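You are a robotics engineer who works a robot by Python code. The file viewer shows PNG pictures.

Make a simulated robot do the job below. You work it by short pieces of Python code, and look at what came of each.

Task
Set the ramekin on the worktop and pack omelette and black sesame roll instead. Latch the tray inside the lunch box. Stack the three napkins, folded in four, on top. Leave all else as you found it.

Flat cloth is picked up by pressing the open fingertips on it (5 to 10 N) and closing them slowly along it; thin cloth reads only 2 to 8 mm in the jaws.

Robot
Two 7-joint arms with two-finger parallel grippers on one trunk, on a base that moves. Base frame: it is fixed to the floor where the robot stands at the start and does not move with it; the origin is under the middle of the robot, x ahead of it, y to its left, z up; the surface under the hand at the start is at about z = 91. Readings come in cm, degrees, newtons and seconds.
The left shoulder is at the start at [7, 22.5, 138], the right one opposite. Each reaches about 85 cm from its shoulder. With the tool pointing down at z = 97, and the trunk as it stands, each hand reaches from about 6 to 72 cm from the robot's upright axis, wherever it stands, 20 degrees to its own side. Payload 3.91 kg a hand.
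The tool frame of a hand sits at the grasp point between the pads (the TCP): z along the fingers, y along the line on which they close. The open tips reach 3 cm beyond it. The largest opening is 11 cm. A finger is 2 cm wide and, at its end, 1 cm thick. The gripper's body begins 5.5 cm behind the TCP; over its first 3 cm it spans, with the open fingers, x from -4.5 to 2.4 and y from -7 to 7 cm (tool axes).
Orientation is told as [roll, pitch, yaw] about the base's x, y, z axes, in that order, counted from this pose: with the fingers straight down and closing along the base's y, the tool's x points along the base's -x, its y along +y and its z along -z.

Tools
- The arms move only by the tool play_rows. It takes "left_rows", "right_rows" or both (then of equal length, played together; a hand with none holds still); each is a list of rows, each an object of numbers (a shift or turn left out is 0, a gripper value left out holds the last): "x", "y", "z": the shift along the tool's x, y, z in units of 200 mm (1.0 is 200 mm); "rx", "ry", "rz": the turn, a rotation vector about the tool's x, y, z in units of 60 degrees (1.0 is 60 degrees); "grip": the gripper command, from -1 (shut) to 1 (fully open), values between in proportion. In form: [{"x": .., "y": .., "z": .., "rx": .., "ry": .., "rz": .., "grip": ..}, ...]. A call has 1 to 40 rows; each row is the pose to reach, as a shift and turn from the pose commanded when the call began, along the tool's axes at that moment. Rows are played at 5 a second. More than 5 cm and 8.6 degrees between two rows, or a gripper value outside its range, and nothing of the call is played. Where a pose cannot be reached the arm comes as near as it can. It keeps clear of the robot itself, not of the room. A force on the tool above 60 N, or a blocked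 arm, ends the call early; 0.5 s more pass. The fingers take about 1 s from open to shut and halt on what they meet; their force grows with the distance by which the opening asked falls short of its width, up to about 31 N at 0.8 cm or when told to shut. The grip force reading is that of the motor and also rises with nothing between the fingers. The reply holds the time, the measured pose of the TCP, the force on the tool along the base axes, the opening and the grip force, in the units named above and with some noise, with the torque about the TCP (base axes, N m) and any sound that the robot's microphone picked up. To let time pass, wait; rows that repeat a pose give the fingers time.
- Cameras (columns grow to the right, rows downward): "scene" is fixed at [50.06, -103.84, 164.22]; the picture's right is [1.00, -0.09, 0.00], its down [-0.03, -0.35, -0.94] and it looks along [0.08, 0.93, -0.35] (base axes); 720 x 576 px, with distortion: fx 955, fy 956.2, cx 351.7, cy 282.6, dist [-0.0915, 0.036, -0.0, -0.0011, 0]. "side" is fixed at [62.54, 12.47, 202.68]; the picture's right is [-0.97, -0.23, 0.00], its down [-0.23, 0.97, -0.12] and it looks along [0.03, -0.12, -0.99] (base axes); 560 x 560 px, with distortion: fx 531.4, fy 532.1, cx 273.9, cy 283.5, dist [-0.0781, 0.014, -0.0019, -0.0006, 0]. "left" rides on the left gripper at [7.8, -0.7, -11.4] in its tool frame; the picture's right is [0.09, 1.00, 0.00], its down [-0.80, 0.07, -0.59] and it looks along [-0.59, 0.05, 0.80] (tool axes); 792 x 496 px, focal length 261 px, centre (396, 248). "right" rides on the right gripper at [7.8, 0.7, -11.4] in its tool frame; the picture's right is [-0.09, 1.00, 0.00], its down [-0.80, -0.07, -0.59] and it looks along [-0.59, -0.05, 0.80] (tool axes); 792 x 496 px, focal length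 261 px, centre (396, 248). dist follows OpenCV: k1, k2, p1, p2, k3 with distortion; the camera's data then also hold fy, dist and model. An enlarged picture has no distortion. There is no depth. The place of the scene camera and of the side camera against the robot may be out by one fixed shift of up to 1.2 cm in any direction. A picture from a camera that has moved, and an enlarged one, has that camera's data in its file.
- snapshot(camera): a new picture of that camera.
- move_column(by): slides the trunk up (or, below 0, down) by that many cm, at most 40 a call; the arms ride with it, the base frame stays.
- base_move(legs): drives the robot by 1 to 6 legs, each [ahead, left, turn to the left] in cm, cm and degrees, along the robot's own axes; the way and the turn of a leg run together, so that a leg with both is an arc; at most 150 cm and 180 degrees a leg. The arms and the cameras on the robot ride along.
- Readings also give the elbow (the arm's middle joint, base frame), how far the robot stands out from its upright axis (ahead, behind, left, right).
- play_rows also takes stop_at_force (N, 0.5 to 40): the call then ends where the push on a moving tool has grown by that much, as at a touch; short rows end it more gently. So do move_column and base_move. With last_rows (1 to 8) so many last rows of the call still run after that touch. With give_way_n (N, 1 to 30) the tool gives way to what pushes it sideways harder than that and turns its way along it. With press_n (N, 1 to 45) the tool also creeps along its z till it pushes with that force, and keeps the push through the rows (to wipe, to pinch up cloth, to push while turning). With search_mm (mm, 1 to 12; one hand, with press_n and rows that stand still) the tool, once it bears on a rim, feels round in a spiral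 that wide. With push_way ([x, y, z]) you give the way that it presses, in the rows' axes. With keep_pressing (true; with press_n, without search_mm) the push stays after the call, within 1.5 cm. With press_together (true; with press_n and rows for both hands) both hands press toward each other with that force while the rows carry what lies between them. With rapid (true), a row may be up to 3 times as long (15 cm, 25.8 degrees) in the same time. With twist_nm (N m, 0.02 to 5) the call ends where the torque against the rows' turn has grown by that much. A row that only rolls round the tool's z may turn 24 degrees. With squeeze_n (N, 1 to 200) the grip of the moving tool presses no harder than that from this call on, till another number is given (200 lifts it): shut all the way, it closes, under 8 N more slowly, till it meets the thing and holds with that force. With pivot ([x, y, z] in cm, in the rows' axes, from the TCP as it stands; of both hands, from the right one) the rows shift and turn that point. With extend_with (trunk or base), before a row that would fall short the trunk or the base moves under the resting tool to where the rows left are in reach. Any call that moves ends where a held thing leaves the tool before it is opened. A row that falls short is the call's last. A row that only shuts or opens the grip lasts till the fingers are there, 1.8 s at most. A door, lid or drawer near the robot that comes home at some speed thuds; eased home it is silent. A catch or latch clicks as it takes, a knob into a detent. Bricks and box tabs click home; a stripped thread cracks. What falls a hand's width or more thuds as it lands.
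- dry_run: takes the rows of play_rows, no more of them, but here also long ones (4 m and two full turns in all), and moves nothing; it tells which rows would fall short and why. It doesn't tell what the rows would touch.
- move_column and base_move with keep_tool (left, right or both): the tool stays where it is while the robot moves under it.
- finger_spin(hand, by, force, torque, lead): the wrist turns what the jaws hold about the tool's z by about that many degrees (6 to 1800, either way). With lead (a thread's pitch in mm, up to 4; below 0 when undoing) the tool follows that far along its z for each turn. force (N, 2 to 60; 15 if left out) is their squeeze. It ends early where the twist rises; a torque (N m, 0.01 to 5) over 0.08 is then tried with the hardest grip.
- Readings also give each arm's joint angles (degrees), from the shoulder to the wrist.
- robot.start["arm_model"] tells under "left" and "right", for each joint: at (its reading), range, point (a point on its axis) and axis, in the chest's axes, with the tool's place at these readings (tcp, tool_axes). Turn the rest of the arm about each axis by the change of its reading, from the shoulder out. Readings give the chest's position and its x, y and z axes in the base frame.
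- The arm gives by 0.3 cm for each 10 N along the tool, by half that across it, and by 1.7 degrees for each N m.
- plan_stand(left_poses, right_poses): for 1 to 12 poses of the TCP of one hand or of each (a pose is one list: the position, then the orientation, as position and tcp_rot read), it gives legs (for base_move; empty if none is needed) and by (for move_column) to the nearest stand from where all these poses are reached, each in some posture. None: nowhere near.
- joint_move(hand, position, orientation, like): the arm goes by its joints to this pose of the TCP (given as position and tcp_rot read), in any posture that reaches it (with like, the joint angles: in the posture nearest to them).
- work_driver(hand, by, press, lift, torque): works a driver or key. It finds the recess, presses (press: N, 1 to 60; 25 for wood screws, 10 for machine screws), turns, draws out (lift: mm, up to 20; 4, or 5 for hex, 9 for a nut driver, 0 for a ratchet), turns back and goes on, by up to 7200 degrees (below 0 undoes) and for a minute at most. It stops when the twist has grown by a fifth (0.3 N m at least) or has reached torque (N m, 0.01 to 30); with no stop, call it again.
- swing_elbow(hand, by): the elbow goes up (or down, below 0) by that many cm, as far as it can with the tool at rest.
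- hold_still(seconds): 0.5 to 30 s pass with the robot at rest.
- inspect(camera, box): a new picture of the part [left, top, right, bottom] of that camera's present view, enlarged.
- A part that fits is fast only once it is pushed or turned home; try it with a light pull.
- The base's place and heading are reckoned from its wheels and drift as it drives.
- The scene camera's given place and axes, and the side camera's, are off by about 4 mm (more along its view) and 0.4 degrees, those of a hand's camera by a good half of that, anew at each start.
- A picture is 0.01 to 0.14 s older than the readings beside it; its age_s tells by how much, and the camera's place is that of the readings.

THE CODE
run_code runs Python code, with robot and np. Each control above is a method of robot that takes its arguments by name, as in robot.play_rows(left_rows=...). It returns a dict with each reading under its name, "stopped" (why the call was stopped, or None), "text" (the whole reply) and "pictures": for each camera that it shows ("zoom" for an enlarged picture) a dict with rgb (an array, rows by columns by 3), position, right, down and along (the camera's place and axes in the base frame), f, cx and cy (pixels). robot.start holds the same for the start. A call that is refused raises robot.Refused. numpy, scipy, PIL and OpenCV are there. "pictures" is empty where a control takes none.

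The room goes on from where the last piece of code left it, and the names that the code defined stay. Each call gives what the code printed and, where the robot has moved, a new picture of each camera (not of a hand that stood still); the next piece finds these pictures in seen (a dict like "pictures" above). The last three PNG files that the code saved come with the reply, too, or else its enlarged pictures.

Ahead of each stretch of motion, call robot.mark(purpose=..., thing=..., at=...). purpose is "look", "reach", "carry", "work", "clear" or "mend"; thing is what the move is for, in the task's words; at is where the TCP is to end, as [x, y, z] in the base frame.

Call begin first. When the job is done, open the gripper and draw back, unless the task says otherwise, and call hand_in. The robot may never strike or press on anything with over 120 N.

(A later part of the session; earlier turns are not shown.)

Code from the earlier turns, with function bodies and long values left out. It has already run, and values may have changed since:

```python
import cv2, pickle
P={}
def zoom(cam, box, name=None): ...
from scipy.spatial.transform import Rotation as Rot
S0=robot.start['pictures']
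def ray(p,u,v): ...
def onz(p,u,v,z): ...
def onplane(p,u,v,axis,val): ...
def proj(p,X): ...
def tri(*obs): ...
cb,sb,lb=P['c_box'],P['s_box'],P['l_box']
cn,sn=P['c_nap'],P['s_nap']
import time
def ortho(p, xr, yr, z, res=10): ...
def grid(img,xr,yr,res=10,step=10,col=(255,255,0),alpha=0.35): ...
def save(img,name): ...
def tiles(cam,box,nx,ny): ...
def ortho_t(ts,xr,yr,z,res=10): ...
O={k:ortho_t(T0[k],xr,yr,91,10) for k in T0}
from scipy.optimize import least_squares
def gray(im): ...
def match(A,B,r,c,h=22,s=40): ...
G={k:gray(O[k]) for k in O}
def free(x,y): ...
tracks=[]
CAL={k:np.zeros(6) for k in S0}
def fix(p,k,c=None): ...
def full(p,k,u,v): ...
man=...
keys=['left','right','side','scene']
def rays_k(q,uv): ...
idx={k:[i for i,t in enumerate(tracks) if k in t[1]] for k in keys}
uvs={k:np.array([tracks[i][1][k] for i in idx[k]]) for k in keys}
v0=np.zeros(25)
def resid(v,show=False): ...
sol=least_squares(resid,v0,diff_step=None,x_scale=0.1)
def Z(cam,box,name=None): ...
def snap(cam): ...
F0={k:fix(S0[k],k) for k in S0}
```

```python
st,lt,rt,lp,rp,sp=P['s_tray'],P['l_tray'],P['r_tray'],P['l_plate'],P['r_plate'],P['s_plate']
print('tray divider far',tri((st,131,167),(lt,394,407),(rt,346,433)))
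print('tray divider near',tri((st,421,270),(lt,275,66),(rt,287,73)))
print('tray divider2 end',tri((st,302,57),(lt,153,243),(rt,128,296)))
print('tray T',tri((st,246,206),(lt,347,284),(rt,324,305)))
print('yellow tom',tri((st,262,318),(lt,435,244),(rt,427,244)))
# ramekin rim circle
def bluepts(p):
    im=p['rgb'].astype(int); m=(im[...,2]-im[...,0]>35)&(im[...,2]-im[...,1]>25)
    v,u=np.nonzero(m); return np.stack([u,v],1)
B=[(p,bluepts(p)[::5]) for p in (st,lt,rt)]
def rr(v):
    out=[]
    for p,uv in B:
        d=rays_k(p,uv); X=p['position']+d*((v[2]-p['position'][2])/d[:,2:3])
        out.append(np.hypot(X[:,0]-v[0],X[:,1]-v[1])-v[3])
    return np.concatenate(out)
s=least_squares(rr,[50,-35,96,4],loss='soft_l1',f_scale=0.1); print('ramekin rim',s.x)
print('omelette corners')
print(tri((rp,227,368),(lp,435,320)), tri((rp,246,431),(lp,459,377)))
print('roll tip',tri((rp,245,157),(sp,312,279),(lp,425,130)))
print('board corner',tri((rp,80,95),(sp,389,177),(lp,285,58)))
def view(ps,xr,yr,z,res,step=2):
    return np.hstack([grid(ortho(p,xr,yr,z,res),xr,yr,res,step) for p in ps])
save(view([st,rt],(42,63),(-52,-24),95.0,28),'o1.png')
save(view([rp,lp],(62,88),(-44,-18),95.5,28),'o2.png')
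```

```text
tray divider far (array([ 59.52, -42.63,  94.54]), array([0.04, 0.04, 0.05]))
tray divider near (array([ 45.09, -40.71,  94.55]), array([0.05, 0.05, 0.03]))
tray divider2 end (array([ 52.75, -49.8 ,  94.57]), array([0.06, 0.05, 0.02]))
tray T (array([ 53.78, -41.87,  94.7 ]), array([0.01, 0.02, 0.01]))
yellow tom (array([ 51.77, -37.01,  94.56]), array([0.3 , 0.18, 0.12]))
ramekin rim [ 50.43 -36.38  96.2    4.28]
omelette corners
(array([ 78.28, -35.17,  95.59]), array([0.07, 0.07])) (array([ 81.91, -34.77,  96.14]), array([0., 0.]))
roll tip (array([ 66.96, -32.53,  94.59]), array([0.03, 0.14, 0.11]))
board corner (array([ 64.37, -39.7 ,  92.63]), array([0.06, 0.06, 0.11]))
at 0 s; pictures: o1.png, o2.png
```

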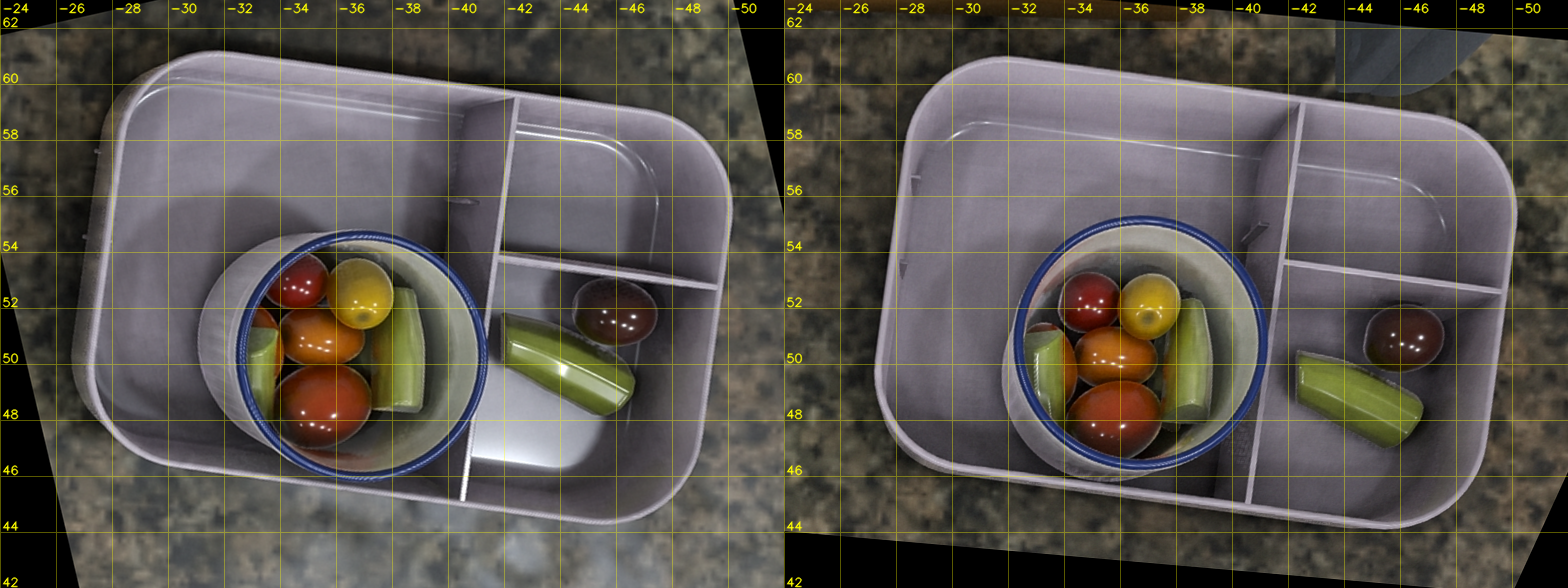

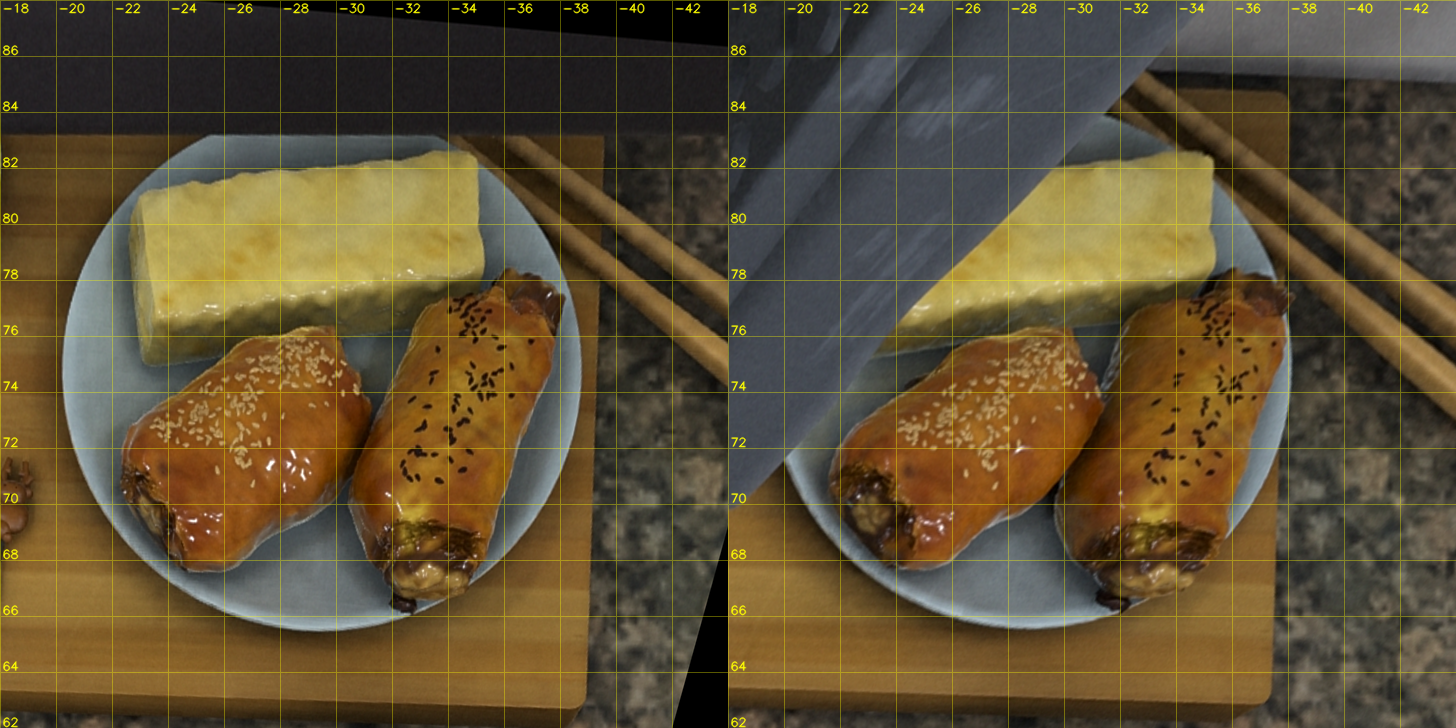

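```python
Z('right',[0,140,260,496],'r_far'); Z('left',[0,130,300,496],'l_far'); Z('scene',[600,340,720,576],'c_far')
```

```text
at 0 s; pictures: 046_zoom.png, 047_zoom.png, 048_zoom.png
```

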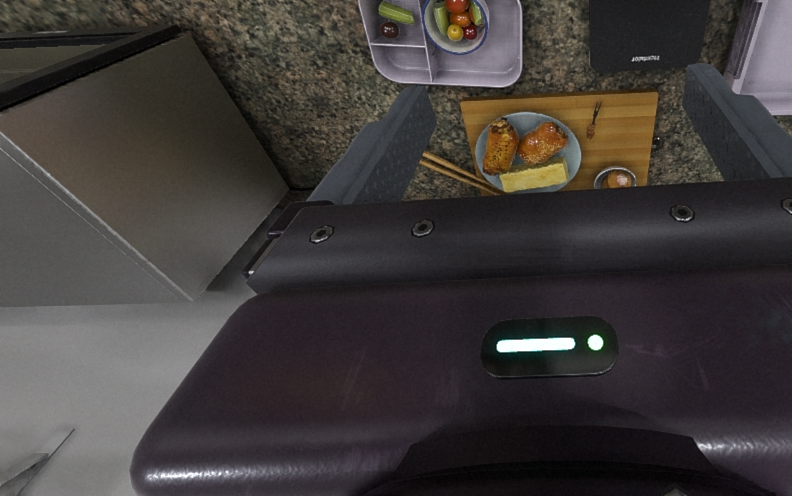

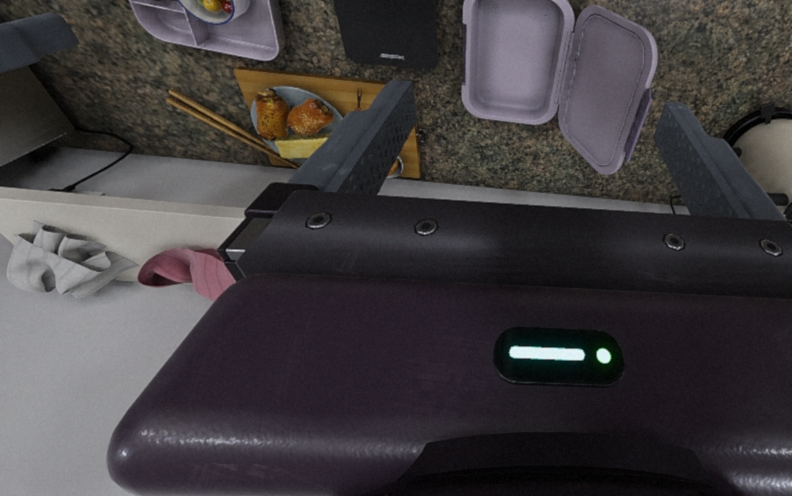

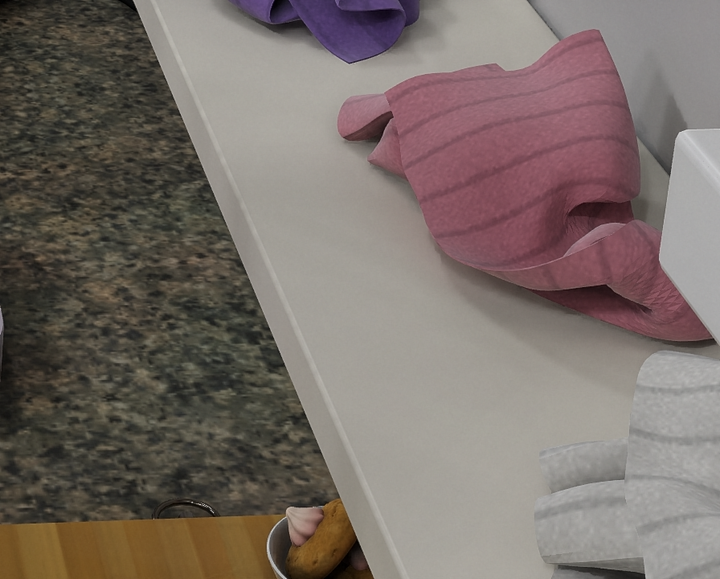

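```python
ch=Z('scene',[0,0,330,360],'c_hand')
sh=Z('side',[420,0,560,190],'s_hand')
# side elevation of the right hand in the plane y=-22.5
def elev(p,xr,zr,y,res=20):
    xs=np.arange(xr[0],xr[1],1/res); zs=np.arange(zr[1],zr[0],-1/res)
    X,Zz=np.meshgrid(xs,zs); W=np.stack([X.ravel(),np.full(X.size,y),Zz.ravel()],1)
    uv=proj(p,W).reshape(X.shape+(2,)).astype(np.float32)
    im=cv2.remap(np.ascontiguousarray(p['rgb']),uv[...,0],uv[...,1],cv2.INTER_CUBIC)
    im=np.clip(255*(im/255.)**0.6,0,255).astype(np.uint8); ov=im.copy()
    for x in range(int(xr[0]),int(xr[1]),2):
        cv2.line(ov,(int((x-xr[0])*res),0),(int((x-xr[0])*res),im.shape[0]),(255,255,0),1)
    for z in range(int(zr[0]),int(zr[1]),2):
        cv2.line(ov,(0,int((zr[1]-z)*res)),(im.shape[1],int((zr[1]-z)*res)),(255,255,0),1)
    im=cv2.addWeighted(ov,.3,im,.7,0)
    for x in range(int(xr[0]),int(xr[1]),2): cv2.putText(im,str(x),(int((x-xr[0])*res)+2,12),0,.4,(255,255,0),1,cv2.LINE_AA)
    for z in range(int(zr[0]),int(zr[1]),2): cv2.putText(im,str(z),(2,int((zr[1]-z)*res)-2),0,.4,(255,255,0),1,cv2.LINE_AA)
    return im
save(elev(ch,(26,54),(128,164),-22.5,24),'o1.png')
cn=P['c_nap']; sn=P['s_nap']
print(tri((cn,253,69),(sn,257,550)), tri((cn,516,63),(sn,40,490)))
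X=tri((cn,253,69),(sn,257,550))[0]
print('under', onplane(cn,252,100,1,X[1]))
print('edge', onz(sn,257,550,122),onz(sn,415,5,122), onz(sn,40,490,122), onz(sn,190,5,122))
save(sh['rgb'],'o2.png')
print('table edge', onz(F0['side'],405,430,91), onz(F0['side'],455,275,91), onz(F0['side'],512,10,91))
```

```text
(array([ 73.49,   2.24, 121.83]), array([0.17, 0.17])) (array([ 90.93,   1.52, 121.86]), array([0.11, 0.11]))
under [ 73.69   2.24 119.65]
edge [ 73.3    2.29 122.  ] [ 71.51 -44.39 122.  ] [ 90.77   1.57 122.  ] [ 89.42 -40.19 122.  ]
table edge [31.95 23.48 91.  ] [ 28.05 -10.98  91.  ] [ 25.82 -76.06  91.  ]
at 0 s; pictures: o1.png, o2.png
```

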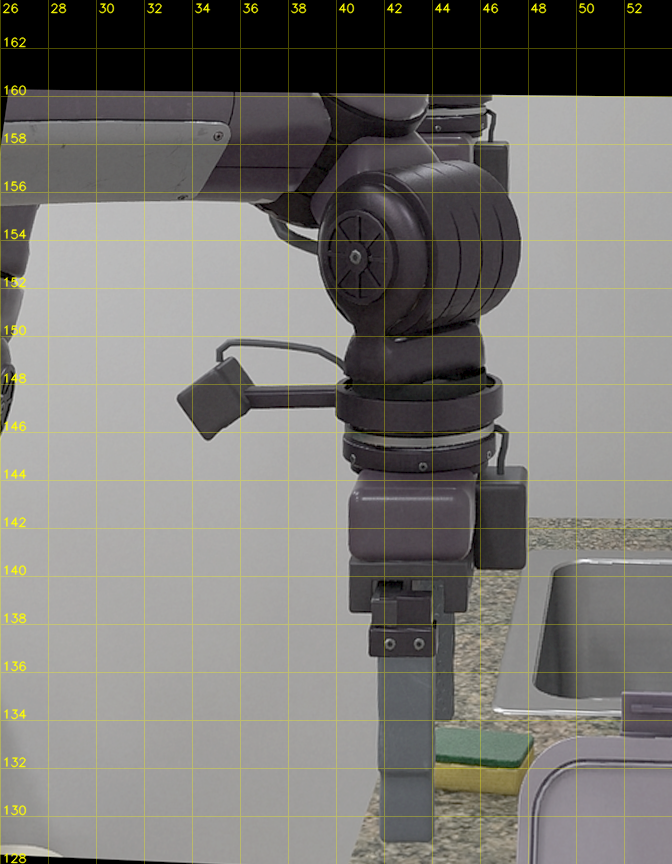

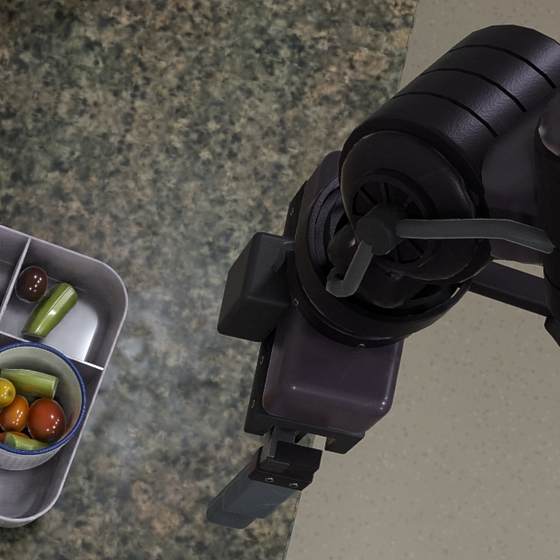

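```python
AM=robot.start['arm_model']
R0=np.diag([-1.,1,-1])
def rpy2R(rpy): return Rot.from_euler('xyz',rpy,degrees=True).as_matrix()@R0
def R2rpy(R): return Rot.from_matrix(R@R0.T).as_euler('xyz',degrees=True)
def rodr(a,t):
    a=np.array(a,float); a/=np.linalg.norm(a); K=np.array([[0,-a[2],a[1]],[a[2],0,-a[0]],[-a[1],a[0],0]])
    return np.eye(3)+np.sin(t)*K+(1-np.cos(t))*K@K
def fk(h,q,chest=None):
    m=AM[h]; R=np.eye(3); t=np.zeros(3); pts=[]; axs=[]
    for i in range(7):
        p=np.array(m['point'][i]); pts.append(R@p+t); axs.append(R@np.array(m['axis'][i]))
        Ri=rodr(m['axis'][i],np.radians(q[i]-m['at'][i])); t=R@(p-Ri@p)+t; R=R@Ri
    tcp=R@np.array(m['tcp'])+t; TR=R@np.array(m['tool_axes']).T
    pts=np.array(pts); axs=np.array(axs)
    if chest is not None:
        cp,cR=chest; return cR@tcp+cp, cR@TR, pts@cR.T+cp, axs@cR.T
    return tcp,TR,pts,axs
def chest_at(x,y,hd,z):
    cR=rodr([0,0,1],np.radians(hd)); return np.array([x,y,z])+cR@[0.46,-0.1,0], cR
def ik(h,pos,R,chest,q0,iters=80,wq=0.0):
    q=np.array(q0,float); lim=np.array(AM[h]['range'])
    for it in range(iters):
        p,TR,pts,axs=fk(h,q,chest)
        e=np.r_[np.array(pos)-p, 20*Rot.from_matrix(R@TR.T).as_rotvec()]
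        if np.linalg.norm(e)<0.02: break
        J=np.vstack([np.cross(axs,p-pts).T,20*axs.T])
        n=np.linalg.norm(e); es=e*min(1,8/n)
        W=np.ones(7)
        for _ in range(3):
            Jw=J*W; dq=np.degrees(Jw.T@np.linalg.solve(Jw@Jw.T+2*np.eye(6),es))
            bad=((q+dq<lim[:,0])|(q+dq>lim[:,1]))&(W>0)&(np.minimum(abs(q-lim[:,0]),abs(q-lim[:,1]))<0.5)
            if not bad.any(): break
            W[bad]=0
        q=np.clip(q+dq,lim[:,0],lim[:,1])
    return q,np.linalg.norm(e)
st0=robot.start
ch0=(np.array(st0['chest position']),np.array(st0['chest axes']).T)
for h in ('left','right'):
    p,TR,pts,axs=fk(h,st0[h+'_joint angles'],ch0); print(p,R2rpy(TR),st0[h+'_position'])
    print(fk(h,[0,0,0,0,0,0,0])[2], fk(h,[0,0,0,0,0,0,0])[3], fk(h,[0]*7)[1])
print(robot.dry_run(right_rows=[{'x':-0.34,'y':-0.7,'z':1.85}])['text'])
```

```text
[ 41.03  15.73 145.3 ] [-0.04 -0.14 -0.06] [41.53, 15.67, 145.15]
[[  6.54  15.56   0.03]
 [  6.54  22.56   0.02]
 [  6.57  22.56  -8.98]
 [  8.63  22.54 -29.97]
 [  6.73  22.53 -58.48]
 [  6.76  22.52 -65.99]
 [  6.79  22.52 -71.49]] [[ 0. -1.  0.]
 [ 1.  0.  0.]
 [-0.  0.  1.]
 [-0. -1.  0.]
 [ 1. -0.  0.]
 [-0. -1.  0.]
 [-0.  0.  1.]] [[-1.  0.  0.]
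 [ 0.  1. -0.]
 [-0. -0. -1.]]
[ 43.22 -22.46 134.92] [-0.03 -0.2  -0.09] [43.67, -22.49, 134.74]
[[  6.54 -15.44   0.05]
 [  6.54 -22.44   0.05]
 [  6.58 -22.45  -8.95]
 [  8.64 -22.46 -29.94]
 [  6.74 -22.47 -58.45]
 [  6.76 -22.47 -65.95]
 [  6.78 -22.48 -71.45]] [[ 0. -1.  0.]
 [-1. -0. -0.]
 [ 0. -0. -1.]
 [-0. -1.  0.]
 [-1.  0. -0.]
 [-0. -1.  0.]
 [ 0. -0. -1.]] [[-1. -0.  0.]
 [-0.  1. -0.]
 [-0. -0. -1.]]
every row is in reach
at 0 s; pictures: scene, side
```

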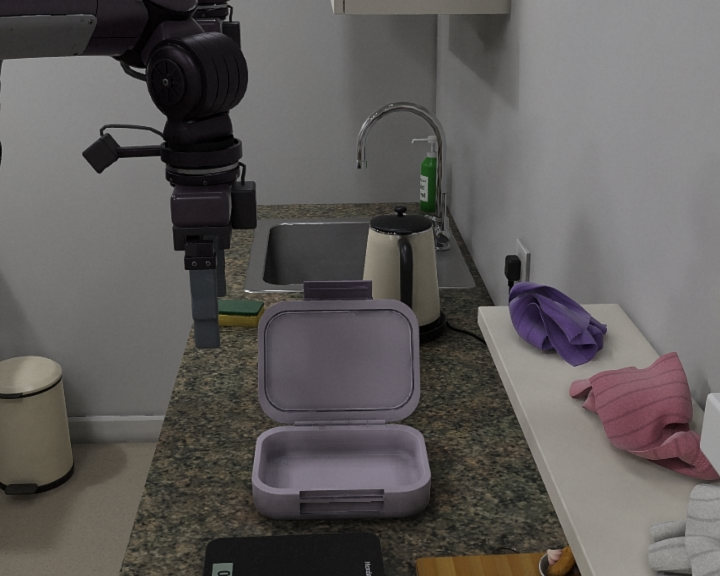

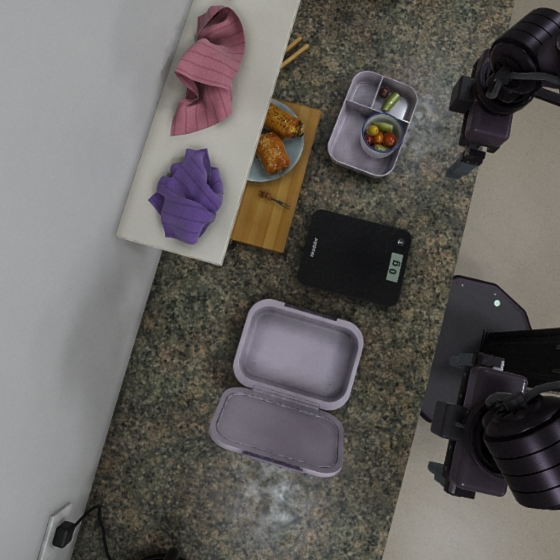

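```python
TH=np.radians(-2.15); RW=rodr([0,0,1],TH)   # room axes
def boxd(X,c,hs,R=RW):
    q=np.abs((X-np.array(c))@R)-np.array(hs)
    return np.linalg.norm(np.maximum(q,0),axis=1)+np.minimum(q.max(1),0)
def rc(x0,y0,dx,dy,z): return np.array([x0,y0,0])+RW@[dx,dy,z]
ENV={'shelf':(rc(73.3,2.3,10,-60,120.85),(10,60,1.15)),
     'wall':(rc(90.8,1.5,10,0,150),(10,300,150)),
     'top':(rc(29.0,0,31,0,45.5),(31,300,45.5)),
     'micro':(np.array([67,-102,105.5]),(19,24,14.5))}
def spheres(h,q,chest,hand=True):
    p,TR,pts,axs=fk(h,q,chest); S=[]
    for t in np.linspace(0.3,1,5): S.append(('upper',pts[1]+(pts[3]-pts[1])*t,5.2))
    for t in np.linspace(0,1,8): S.append(('fore',pts[3]+(pts[4]-pts[3])*t,4.5))
    for t in (-1.8,1.8): S.append(('j5',pts[4]+axs[4]*t,4.2))
    for t in (-1.8,1.8): S.append(('j6',pts[5]+axs[5]*t,4.2))
    if hand:
        for z in (-15,-12): S.append(('flange',p+TR@[0,0,z],3.6))
        for y in (-5.5,-2,2,5.5): S.append(('body',p+TR@[0,y,-8.2],2.9))
        for y in (-1.5,1.5): S.append(('box',p+TR@[-3,y,-8],2.2))
        S.append(('cam',p+TR@[8.3,0,-12.6],2.3))
    return S
def clear(h,q,chest,env=None,hand=True):
    S=spheres(h,q,chest,hand); X=np.array([s[1] for s in S]); r=np.array([s[2] for s in S]); best=(99,'','')
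    for n,b in (env or ENV).items():
        d=boxd(X,*b)-r; i=d.argmin()
        if d[i]<best[0]: best=(round(float(d[i]),1),n,S[i][0])
    return best
def toolR(zdir,ydir):
    z=np.array(zdir,float); z/=np.linalg.norm(z); y=np.array(ydir,float); y=y-z*(y@z); y/=np.linalg.norm(y)
    return np.stack([np.cross(y,z),y,z],1)
rng=np.random.default_rng(0)
def allik(h,pos,R,chest,n=25):
    lim=np.array(AM[h]['range']); out=[]
    for i in range(n):
        q0=lim[:,0]+(lim[:,1]-lim[:,0])*rng.uniform(.1,.9,7)
        q,e=ik(h,pos,R,chest,q0,50)
        if e<0.1: out.append(q)
    return out
# omelette frame: u along its length (to +y), n across (to +x)
a=np.radians(6.8); nO=np.array([np.cos(a),np.sin(a),0]); uO=np.array([-np.sin(a),np.cos(a),0])
def omR(side,back,sgn):
    # side>0: the wrist leans to +y ; back>0: the wrist leans to the robot
    R=toolR([0,0,-1],sgn*nO)
    R=rodr(nO,np.radians(-side))@R
    return rodr(uO,np.radians(-back))@R
t0=time.time()
for side,back in [(0,15),(25,10),(35,10),(-25,10),(-35,10),(45,5)]:
  for stand in [(2,0,0,116),(2,-10,0,116),(0,-15,30,116)]:
    sgn=1 if side>=0 else -1
    R=omR(side,back,sgn); tip=np.array([79.7,-29,93.8]); pos=tip-R[:,2]*3
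    ch=chest_at(*stand); sols=allik('right',pos,R,ch,10)
    if sols:
        q=max(sols,key=lambda q:clear('right',q,ch)[0])
        print(side,back,stand,len(sols),clear('right',q,ch),q.round(),'camz',(pos+R@[7.8,0,-11.4]).round())
    else: print(side,back,stand,'none')
print(time.time()-t0)
```

```text
0 15 (2, 0, 0, 116) none
0 15 (2, -10, 0, 116) 2 (0.3, 'shelf', 'j6') [ 76.  -5.   1.  23.  20. -84.  68.] camz [ 75. -22. 108.]
0 15 (0, -15, 30, 116) 6 (0.3, 'shelf', 'j6') [  50.   19.   29.   67.  -30. -106.  107.] camz [ 75. -22. 108.]
25 10 (2, 0, 0, 116) 6 (1.3, 'shelf', 'j6') [ 84.  -0. -25.   7.  -0. -80.  91.] camz [ 76. -16. 103.]
25 10 (2, -10, 0, 116) none
25 10 (0, -15, 30, 116) 7 (1.6, 'shelf', 'j6') [  60.   31.  -32.   50.   54. -110.   55.] camz [ 76. -16. 103.]
35 10 (2, 0, 0, 116) none
35 10 (2, -10, 0, 116) none
35 10 (0, -15, 30, 116) 4 (3.0, 'shelf', 'j6') [  57.   33.  -32.   56.   25. -109.   85.] camz [ 77. -15. 101.]
-25 10 (2, 0, 0, 116) none
-25 10 (2, -10, 0, 116) none
-25 10 (0, -15, 30, 116) 6 (1.6, 'shelf', 'j6') [  68.   26.   59.   35.  -63. -111.  -55.] camz [ 80. -42. 103.]
-35 10 (2, 0, 0, 116) none
-35 10 (2, -10, 0, 116) none
-35 10 (0, -15, 30, 116) 7 (2.3, 'wall', 'body') [  63.   21.   52.   48.   -3. -110. -109.] camz [ 80. -44. 101.]
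45 5 (2, 0, 0, 116) none
45 5 (2, -10, 0, 116) none
45 5 (0, -15, 30, 116) 6 (3.6, 'wall', 'body') [  63.   29.  -26.   44.  -26. -111.  126.] camz [ 77. -13.  98.]
6.43237566947937
at 0 s; pictures: none, as the robot has not moved
```

```python
def selfmotion(h,pos,R,chest,q,step=4,n=120):
    lim=np.array(AM[h]['range']); res=[]
    for sg in (1,-1):
        qq=q.copy(); prev=None; L=[]
        for i in range(n):
            p,TR,pts,axs=fk(h,qq,chest); J=np.vstack([np.cross(axs,p-pts).T,20*axs.T])
            nv=np.linalg.svd(J)[2][-1]
            if prev is None: nv=nv*sg*np.sign(nv[2])
            elif nv@prev<0: nv=-nv
            prev=nv; q2=qq+nv*step
            if (q2<lim[:,0]).any() or (q2>lim[:,1]).any(): break
            q2,e=ik(h,pos,R,chest,q2,8)
            if e>0.1: break
            qq=q2; L.append(qq.copy())
        res.append(L)
    return res[1][::-1]+[q]+res[0]
def track(h,poses,chest,q):
    out=[]
    for pos,R in poses:
        q,e=ik(h,pos,R,chest,q,30); out.append((q.copy(),e))
    return out
def interp(p0,R0_,p1,R1,n):
    rv=Rot.from_matrix(R1@R0_.T).as_rotvec()
    return [(np.array(p0)+(np.array(p1)-p0)*t, Rot.from_rotvec(rv*t).as_matrix()@R0_) for t in np.linspace(0,1,n+1)[1:]]
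qr=np.array(st0['right_joint angles'])
for stand in [(0,-13,30,138),(0,-13,40,138)]:
    ch=chest_at(*stand); p,TR,_,_=fk('right',qr,ch)
    for yaw in (0,45,90):
        tr=track('right',interp(p,TR,np.array([50.4,-36.4,98]),rpy2R([0,0,yaw]),20),ch,qr)
        q=tr[-1][0]; print(stand,yaw,q.round(),max(t[1] for t in tr).round(2))
    sm=selfmotion('right',[50.4,-36.4,98],rpy2R([0,0,90]),ch,q)
    for q in sm[::8]: print('   ',q.round(),fk('right',q,ch)[2][3].round())
```

```text
(0, -13, 30, 138) 0 [-32.  75.  16. 106. -77. -17. 128.] 0.02
(0, -13, 30, 138) 45 [-31.  73.  16. 106. -79. -18.  83.] 0.02
(0, -13, 30, 138) 90 [-12.  97. -22. 110. -56.  -4.  48.] 0.01
    [ 119.   94. -144.  108.  -66.  -10.   43.] [ 32. -55. 136.]
    [  95.   93. -123.  109.  -64.   -9.   44.] [ 33. -55. 137.]
    [  72.   92. -101.  109.  -63.   -8.   44.] [ 33. -55. 138.]
    [ 49.  92. -78. 109. -62.  -7.  45.] [ 33. -55. 138.]
    [ 26.  93. -56. 109. -61.  -7.  45.] [ 33. -55. 138.]
    [  3.  94. -34. 109. -59.  -6.  46.] [ 34. -54. 139.]
    [-20. 101. -17. 110. -52.  -2.  50.] [ 35. -53. 142.]
    [-35. 118. -16. 112. -33.   4.  60.] [ 39. -48. 148.]
    [-44. 136. -22. 113. -12.   8.  71.] [ 42. -40. 152.]
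(0, -13, 40, 138) 0 [ 15. 110. -65. 115. -39.   1. 140.] 0.02
(0, -13, 40, 138) 45 [ 14. 110. -64. 115. -38.   1.  96.] 0.02
(0, -13, 40, 138) 90 [ 12. 111. -62. 115. -38.   1.  51.] 0.02
    [ 124.  123. -135.  109.  -82.  -22.   31.] [ 28. -53. 128.]
    [ 101.  114. -125.  111.  -69.  -13.   36.] [ 30. -54. 135.]
    [  77.  109. -109.  112.  -59.   -8.   41.] [ 32. -53. 139.]
    [ 52. 107. -91. 113. -51.  -4.  44.] [ 34. -52. 142.]
    [ 27. 109. -73. 114. -43.  -1.  48.] [ 36. -50. 145.]
    [  3. 113. -57. 115. -33.   2.  53.] [ 38. -47. 148.]
    [-20. 122. -46. 116. -19.   5.  61.] [ 42. -42. 151.]
    [-39. 134. -42. 116.   1.   6.  71.] [ 45. -34. 153.]
at 0 s; pictures: none, as the robot has not moved
```

```python
t0=time.time()
for side,back,sgn in [(30,10,-1),(40,10,-1),(-30,10,1),(-40,10,1)]:
  for stand in [(0,-13,20,112),(0,-13,30,112),(0,-13,30,122),(0,-13,35,134),(0,-25,30,112)]:
    R=omR(side,back,sgn); tip=np.array([79.7,-29,93.8]); pos=tip-R[:,2]*3
    ch=chest_at(*stand); sols=allik('right',pos,R,ch,24)
    line=f'{side} {back} {stand} '
    for name,f in (('up',lambda q:q[5]>0),('dn',lambda q:q[5]<=0)):
        ss=[q for q in sols if f(q)]
        if ss:
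            q=max(ss,key=lambda q:clear('right',q,ch,{k:ENV[k] for k in ['shelf']})[0])
            line+=f"| {name} {clear('right',q,ch,{k:ENV[k] for k in ['shelf']})} {q.round()} "
    print(line)
print(time.time()-t0)
```

```text
30 10 (0, -13, 20, 112) | up (-2.1, 'shelf', 'j5') [105.  -3. 127.  32.  50.  62. 142.] | dn (2.6, 'shelf', 'j6') [  87.    2.  -24.    2.   64.  -82. -138.] 
30 10 (0, -13, 30, 112) | up (0.6, 'shelf', 'j5') [120.   2. 147.  62.  -6.  56.  93.] | dn (2.2, 'shelf', 'j6') [  59.   36.  -28.   59.   30. -113. -105.] 
30 10 (0, -13, 30, 122) | up (-0.6, 'shelf', 'j5') [108.   2. 146.  59.  -0.  49. 103.] | dn (2.7, 'shelf', 'j6') [  61.   22.  -28.   33.   76.  -94. -145.] 
30 10 (0, -13, 35, 134) | up (-1.7, 'shelf', 'j5') [ 93.  10. 145.  52.   4.  41. 112.] | dn (2.3, 'shelf', 'j6') [  44.   24.  -10.   39.   53.  -80. -122.] 
30 10 (0, -25, 30, 112) | up (-3.3, 'shelf', 'j5') [102.   5. 130.  20.  63.  71. 163.] | dn (2.1, 'shelf', 'j6') [  69.   19.  -14.   43.  -33. -111.  -46.] 
40 10 (0, -13, 20, 112) | up (4.4, 'shelf', 'j6') [ 88.  -1. 147.   5. -57.  81.  53.] | dn (4.3, 'shelf', 'j6') [  77.    9.  -47.   19.   54.  -99. -124.] 
40 10 (0, -13, 30, 112) | up (-0.2, 'shelf', 'j5') [105.  -7. 115.  53.  42.  55. 135.] | dn (4.1, 'shelf', 'j6') [  60.   30.  -12.   54.  -40. -114.  -46.] 
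40 10 (0, -13, 30, 122) | up (2.2, 'shelf', 'j5') [102.  -1. 146.  54. -13.  53.  98.] | dn (4.3, 'shelf', 'j6') [  58.   27.  -43.   40.   58. -101. -120.] 
40 10 (0, -13, 35, 134) | up (1.1, 'shelf', 'j5') [ 87.   7. 145.  46.  -8.  48. 109.] | dn (4.0, 'shelf', 'j6') [ 42.  30. -26.  42.  27. -89. -88.] 
40 10 (0, -25, 30, 112) | up (4.2, 'shelf', 'j6') [ 88.  -1. 141.   7. -55.  88.  61.] | dn (4.0, 'shelf', 'j6') [  71.   19.  -31.   40.  -15. -111.  -57.] 
-30 10 (0, -13, 20, 112) | up (-1.9, 'shelf', 'j5') [  99.   27. -147.   12.  -46.   81. -148.] | dn (2.0, 'shelf', 'j6') [  73.   17.   40.   36.   -9. -106.   80.] 
-30 10 (0, -13, 30, 112) | up (2.5, 'shelf', 'j6') [  87.   47. -147.    2.   71.   90.  -46.] | dn (2.1, 'shelf', 'j6') [  66.   27.   31.   46.   33. -115.   43.] 
-30 10 (0, -13, 30, 122) | up (-3.7, 'shelf', 'j5') [ 100.   52. -134.   35.  -47.   59. -154.] | dn (2.0, 'shelf', 'j6') [  57.   22.   47.   46.   12. -104.   56.] 
-30 10 (0, -13, 35, 134) | up (-2.2, 'shelf', 'j5') [  84.   57. -146.   35.    4.   59. -119.] | dn (2.0, 'shelf', 'j6') [ 48.  31.  62.  31. -24. -89.  79.] 
-30 10 (0, -25, 30, 112) | up (-0.6, 'shelf', 'j5') [-55. 142.   4.  55.  14.  60. -89.] | dn (2.0, 'shelf', 'j6') [  64.   13.   34.   54.   17. -110.   67.] 
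-40 10 (0, -13, 20, 112) | up (4.0, 'shelf', 'j6') [  95.   38. -145.   18.   25.   84.  -89.] | dn (4.0, 'shelf', 'j6') [ 81.  28.  49.  10. -30. -98.  96.] 
-40 10 (0, -13, 30, 112) | up (4.3, 'shelf', 'j6') [  83.   48. -131.    3.   59.   95.  -60.] | dn (4.2, 'shelf', 'j6') [  75.   36.   68.   21.  -54. -112.  115.] 
-40 10 (0, -13, 30, 122) | up (4.1, 'shelf', 'j6') [  76.   50. -138.   10.   48.   80.  -75.] | dn (3.9, 'shelf', 'j6') [  61.   26.   61.   37.   -8. -104.   69.] 
-40 10 (0, -13, 35, 134) | dn (1.4, 'shelf', 'j5') [ 57.  42.  66.   7.  -0. -84.  53.] 
-40 10 (0, -25, 30, 112) | up (4.6, 'shelf', 'j6') [  84.   38. -145.    2.   73.   80.  -38.] | dn (4.0, 'shelf', 'j6') [  68.   12.   57.   50.  -18. -111.   90.] 
11.947324752807617
at 0 s; pictures: none, as the robot has not moved
```

```python
pb=Z('side',[410,260,560,440],'s_base'); pl=Z('left',[290,0,440,60],'l_base')
def bright(im,g=0.55): return np.clip(255*(im/255.)**g,0,255).astype(np.uint8)
for z in (15,30):
    save(bright(np.hstack([grid(ortho(p,(-30,35),(-35,35),z,10),(-30,35),(-35,35),10,5) for p in (pb,pl)])),f'o{z}.png')
R=omR(35,10,-1); pos=np.array([79.7,-29,93.8])-R[:,2]*3
print(R2rpy(R),pos)
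print(robot.plan_stand(right_poses=[list(pos)+list(R2rpy(R))])['text'])
```

```text
[-12.15  34.39  89.87] [ 79.07 -27.34  96.22]
legs: [[0.0, -7.5, 0.0], [0.0, 0.0, 60.0]]
by: -20.0
at 0 s; pictures: scene, side, o15.png, o30.png
```

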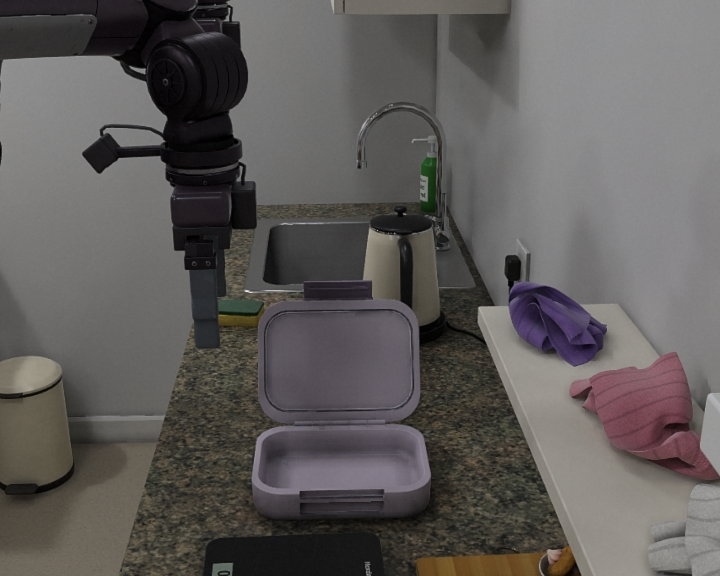

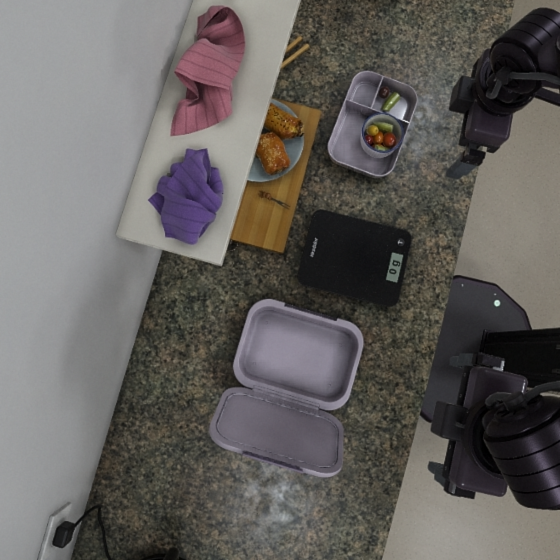

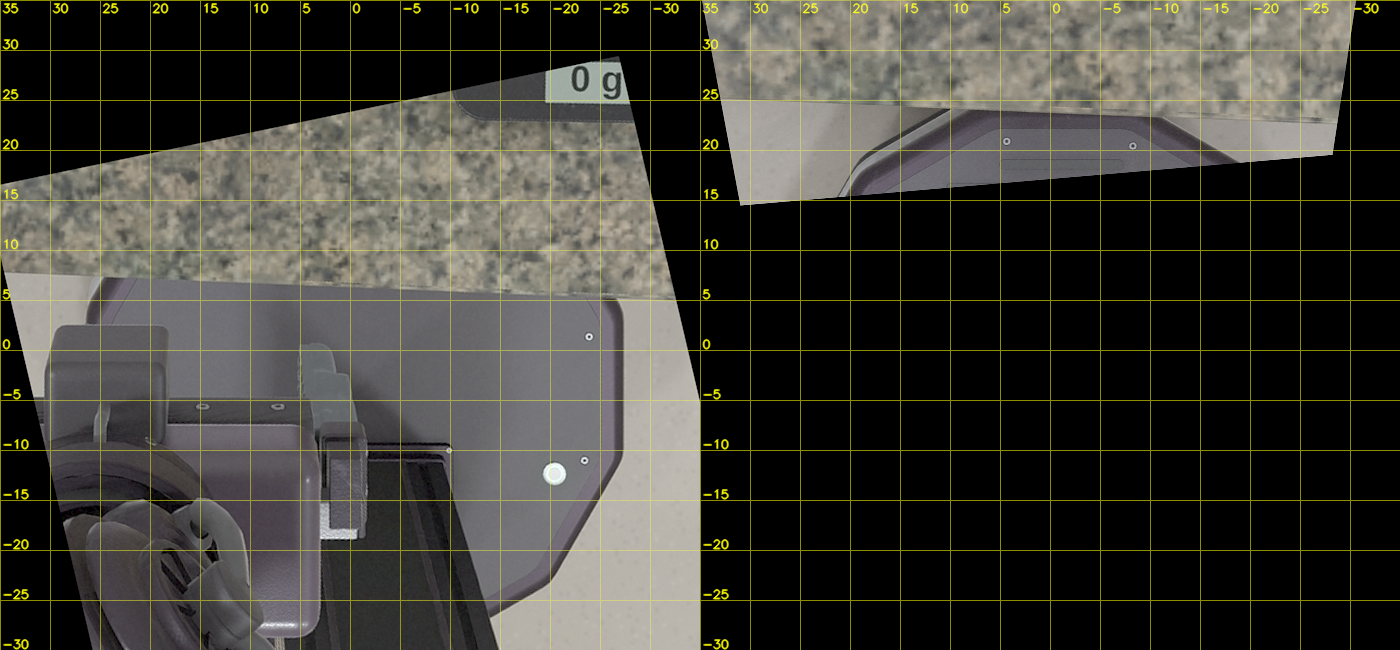

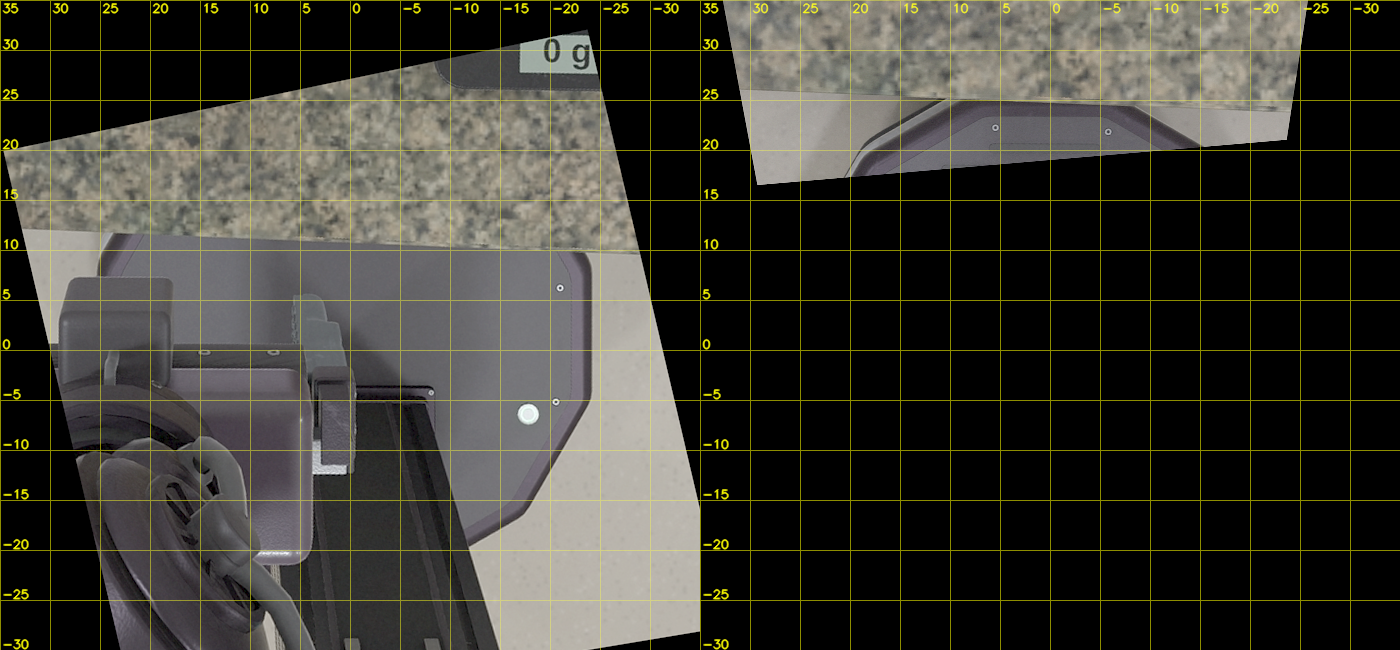

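```python
def tipR(tip,R): return np.array(tip,float)-R[:,2]*3, R
def simseq(h,seq,ch,q,n=10,env=None):
    p,TR,_,_=fk(h,q,ch)
    for name,(pos,R) in seq:
        tr=track(h,interp(p,TR,np.array(pos,float),R,n),ch,q); q=tr[-1][0]; p,TR=np.array(pos,float),R
        cl=min(clear(h,t[0],ch,env) for t in tr)
        print(f'{name:10s}',q.round(),'err',round(max(t[1] for t in tr),2),cl,'elb',fk(h,q,ch)[2][3].round())
    return q
for stand in [(0,-13,38,138),(0,-13,38,143)]:
    ch=chest_at(*stand); print(stand)
    for yaw in (0,):
        sols=[q for q in allik('right',[50.4,-36.4,106],rpy2R([0,0,yaw]),ch,40) if q[5]<-60]
        for q in sols[:5]: print('  ',q.round(),fk('right',q,ch)[2][3].round())
    q=min(sols,key=lambda q:abs(q[4])+abs(q[2]))
    Ro=omR(33,10,-1)
    a2=np.radians(-20); uR=np.array([np.cos(a2),np.sin(a2),0]); nR=np.array([-np.sin(a2),np.cos(a2),0])
    Rr=rodr(nR,np.radians(-30))@toolR([0,0,-1],nR)
    seq=[('ram',([50.4,-36.4,98],rpy2R([0,0,0]))),('up',([50.4,-36.4,104],rpy2R([0,0,0]))),('dest',([38,-80,98],rpy2R([0,0,-30]))),
     ('up',([42,-66,106],rpy2R([0,0,-10]))),('pre',tipR([64,-29,101],Ro)),('over',tipR([79.7,-29,97],Ro)),('om',tipR([79.7,-29,93.8],Ro)),('back',tipR([66,-29,100],Ro)),
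     ('tray',tipR([57,-35,92.5],rodr([0,0,1],np.radians(-14))@Ro)),('up',tipR([57,-35,102],Rr)),('roll',tipR([72.5,-34,93.8],Rr)),('div',([52.3,-41.7,96],rpy2R([0,0,-7.6]))),('box',([63,13,103],rpy2R([0,0,87])))]
    simseq('right',seq,ch,q)
    p0=fk('right',qr,ch)[0]
    print('joint path'); 
    for t in np.linspace(0,1,9):
        qq=qr+(q-qr)*t; p,TR,pts,_=fk('right',qq,ch); print('  ',p.round(),TR[:,2].round(1),clear('right',qq,ch))
```

```text
(0, -13, 38, 138)
Traceback (most recent call last):
  File "code19", line 15, in <module>
    q=min(sols,key=lambda q:abs(q[4])+abs(q[2]))
ValueError: min() iterable argument is empty
at 0 s; pictures: none, as the robot has not moved
```

```python
for stand in [(0,-13,38,138),(0,-13,38,144),(0,0,38,144)]:
  ch=chest_at(*stand)
  for pos in ([50.4,-36.4,106],[50.4,-36.4,98],[57,-35,96],[38,-80,98]):
    out=[]
    for q0 in ([10,20,0,100,0,-100,0],[0,0,30,90,0,-90,0],[10,30,-30,90,0,-90,0],[10,-10,60,90,30,-90,30]):
        q,e=ik('right',pos,rpy2R([0,0,0]),ch,q0,100); out.append((round(e,2),q))
    e,q=min(out,key=lambda t:t[0]); print(stand,pos,e,q.round(),fk('right',q,ch)[2][3].round())
```

```text
(0, -13, 38, 138) [50.4, -36.4, 106] 1.83 [  -4.   -5.   56.  126.    0. -115.  -18.] [ 18. -26. 108.]
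(0, -13, 38, 138) [50.4, -36.4, 98] 0.0 [  -8.   -4.   51.  116.   11. -108.  -24.] [ 17. -28. 108.]
(0, -13, 38, 138) [57, -35, 96] 0.0 [   2.    1.   52.  102.   -3. -104.  -11.] [ 23. -27. 108.]
(0, -13, 38, 138) [38, -80, 98] 0.0 [-15.  37. 113.  55.   4. -94. -74.] [ 26. -46. 116.]
(0, -13, 38, 144) [50.4, -36.4, 106] 0.0 [  -8.   -3.   51.  118.   12. -111.  -23.] [ 17. -28. 114.]
(0, -13, 38, 144) [50.4, -36.4, 98] 0.0 [ -7.  -7.  52. 108.   9. -98. -23.] [ 16. -26. 114.]
(0, -13, 38, 144) [57, -35, 96] 0.0 [  0.   1.  49.  94.   6. -95. -17.] [ 22. -27. 114.]
(0, -13, 38, 144) [38, -80, 98] 0.0 [-16.  38. 114.  44.   0. -84. -71.] [ 26. -46. 123.]
(0, 0, 38, 144) [50.4, -36.4, 106] 0.0 [  -1.    5.   72.  106.    8. -111.  -41.] [ 22. -17. 114.]
(0, 0, 38, 144) [50.4, -36.4, 98] 0.0 [ -0.   1.  73.  97.   4. -98. -39.] [ 21. -15. 114.]
(0, 0, 38, 144) [57, -35, 96] 0.0 [  4.   9.  67.  83.   1. -93. -31.] [ 26. -17. 115.]
(0, 0, 38, 144) [38, -80, 98] 14.81 [-32.  66. 120.   2.  -6. -60. -68.] [ 32. -40. 136.]
at 0 s; pictures: none, as the robot has not moved
```

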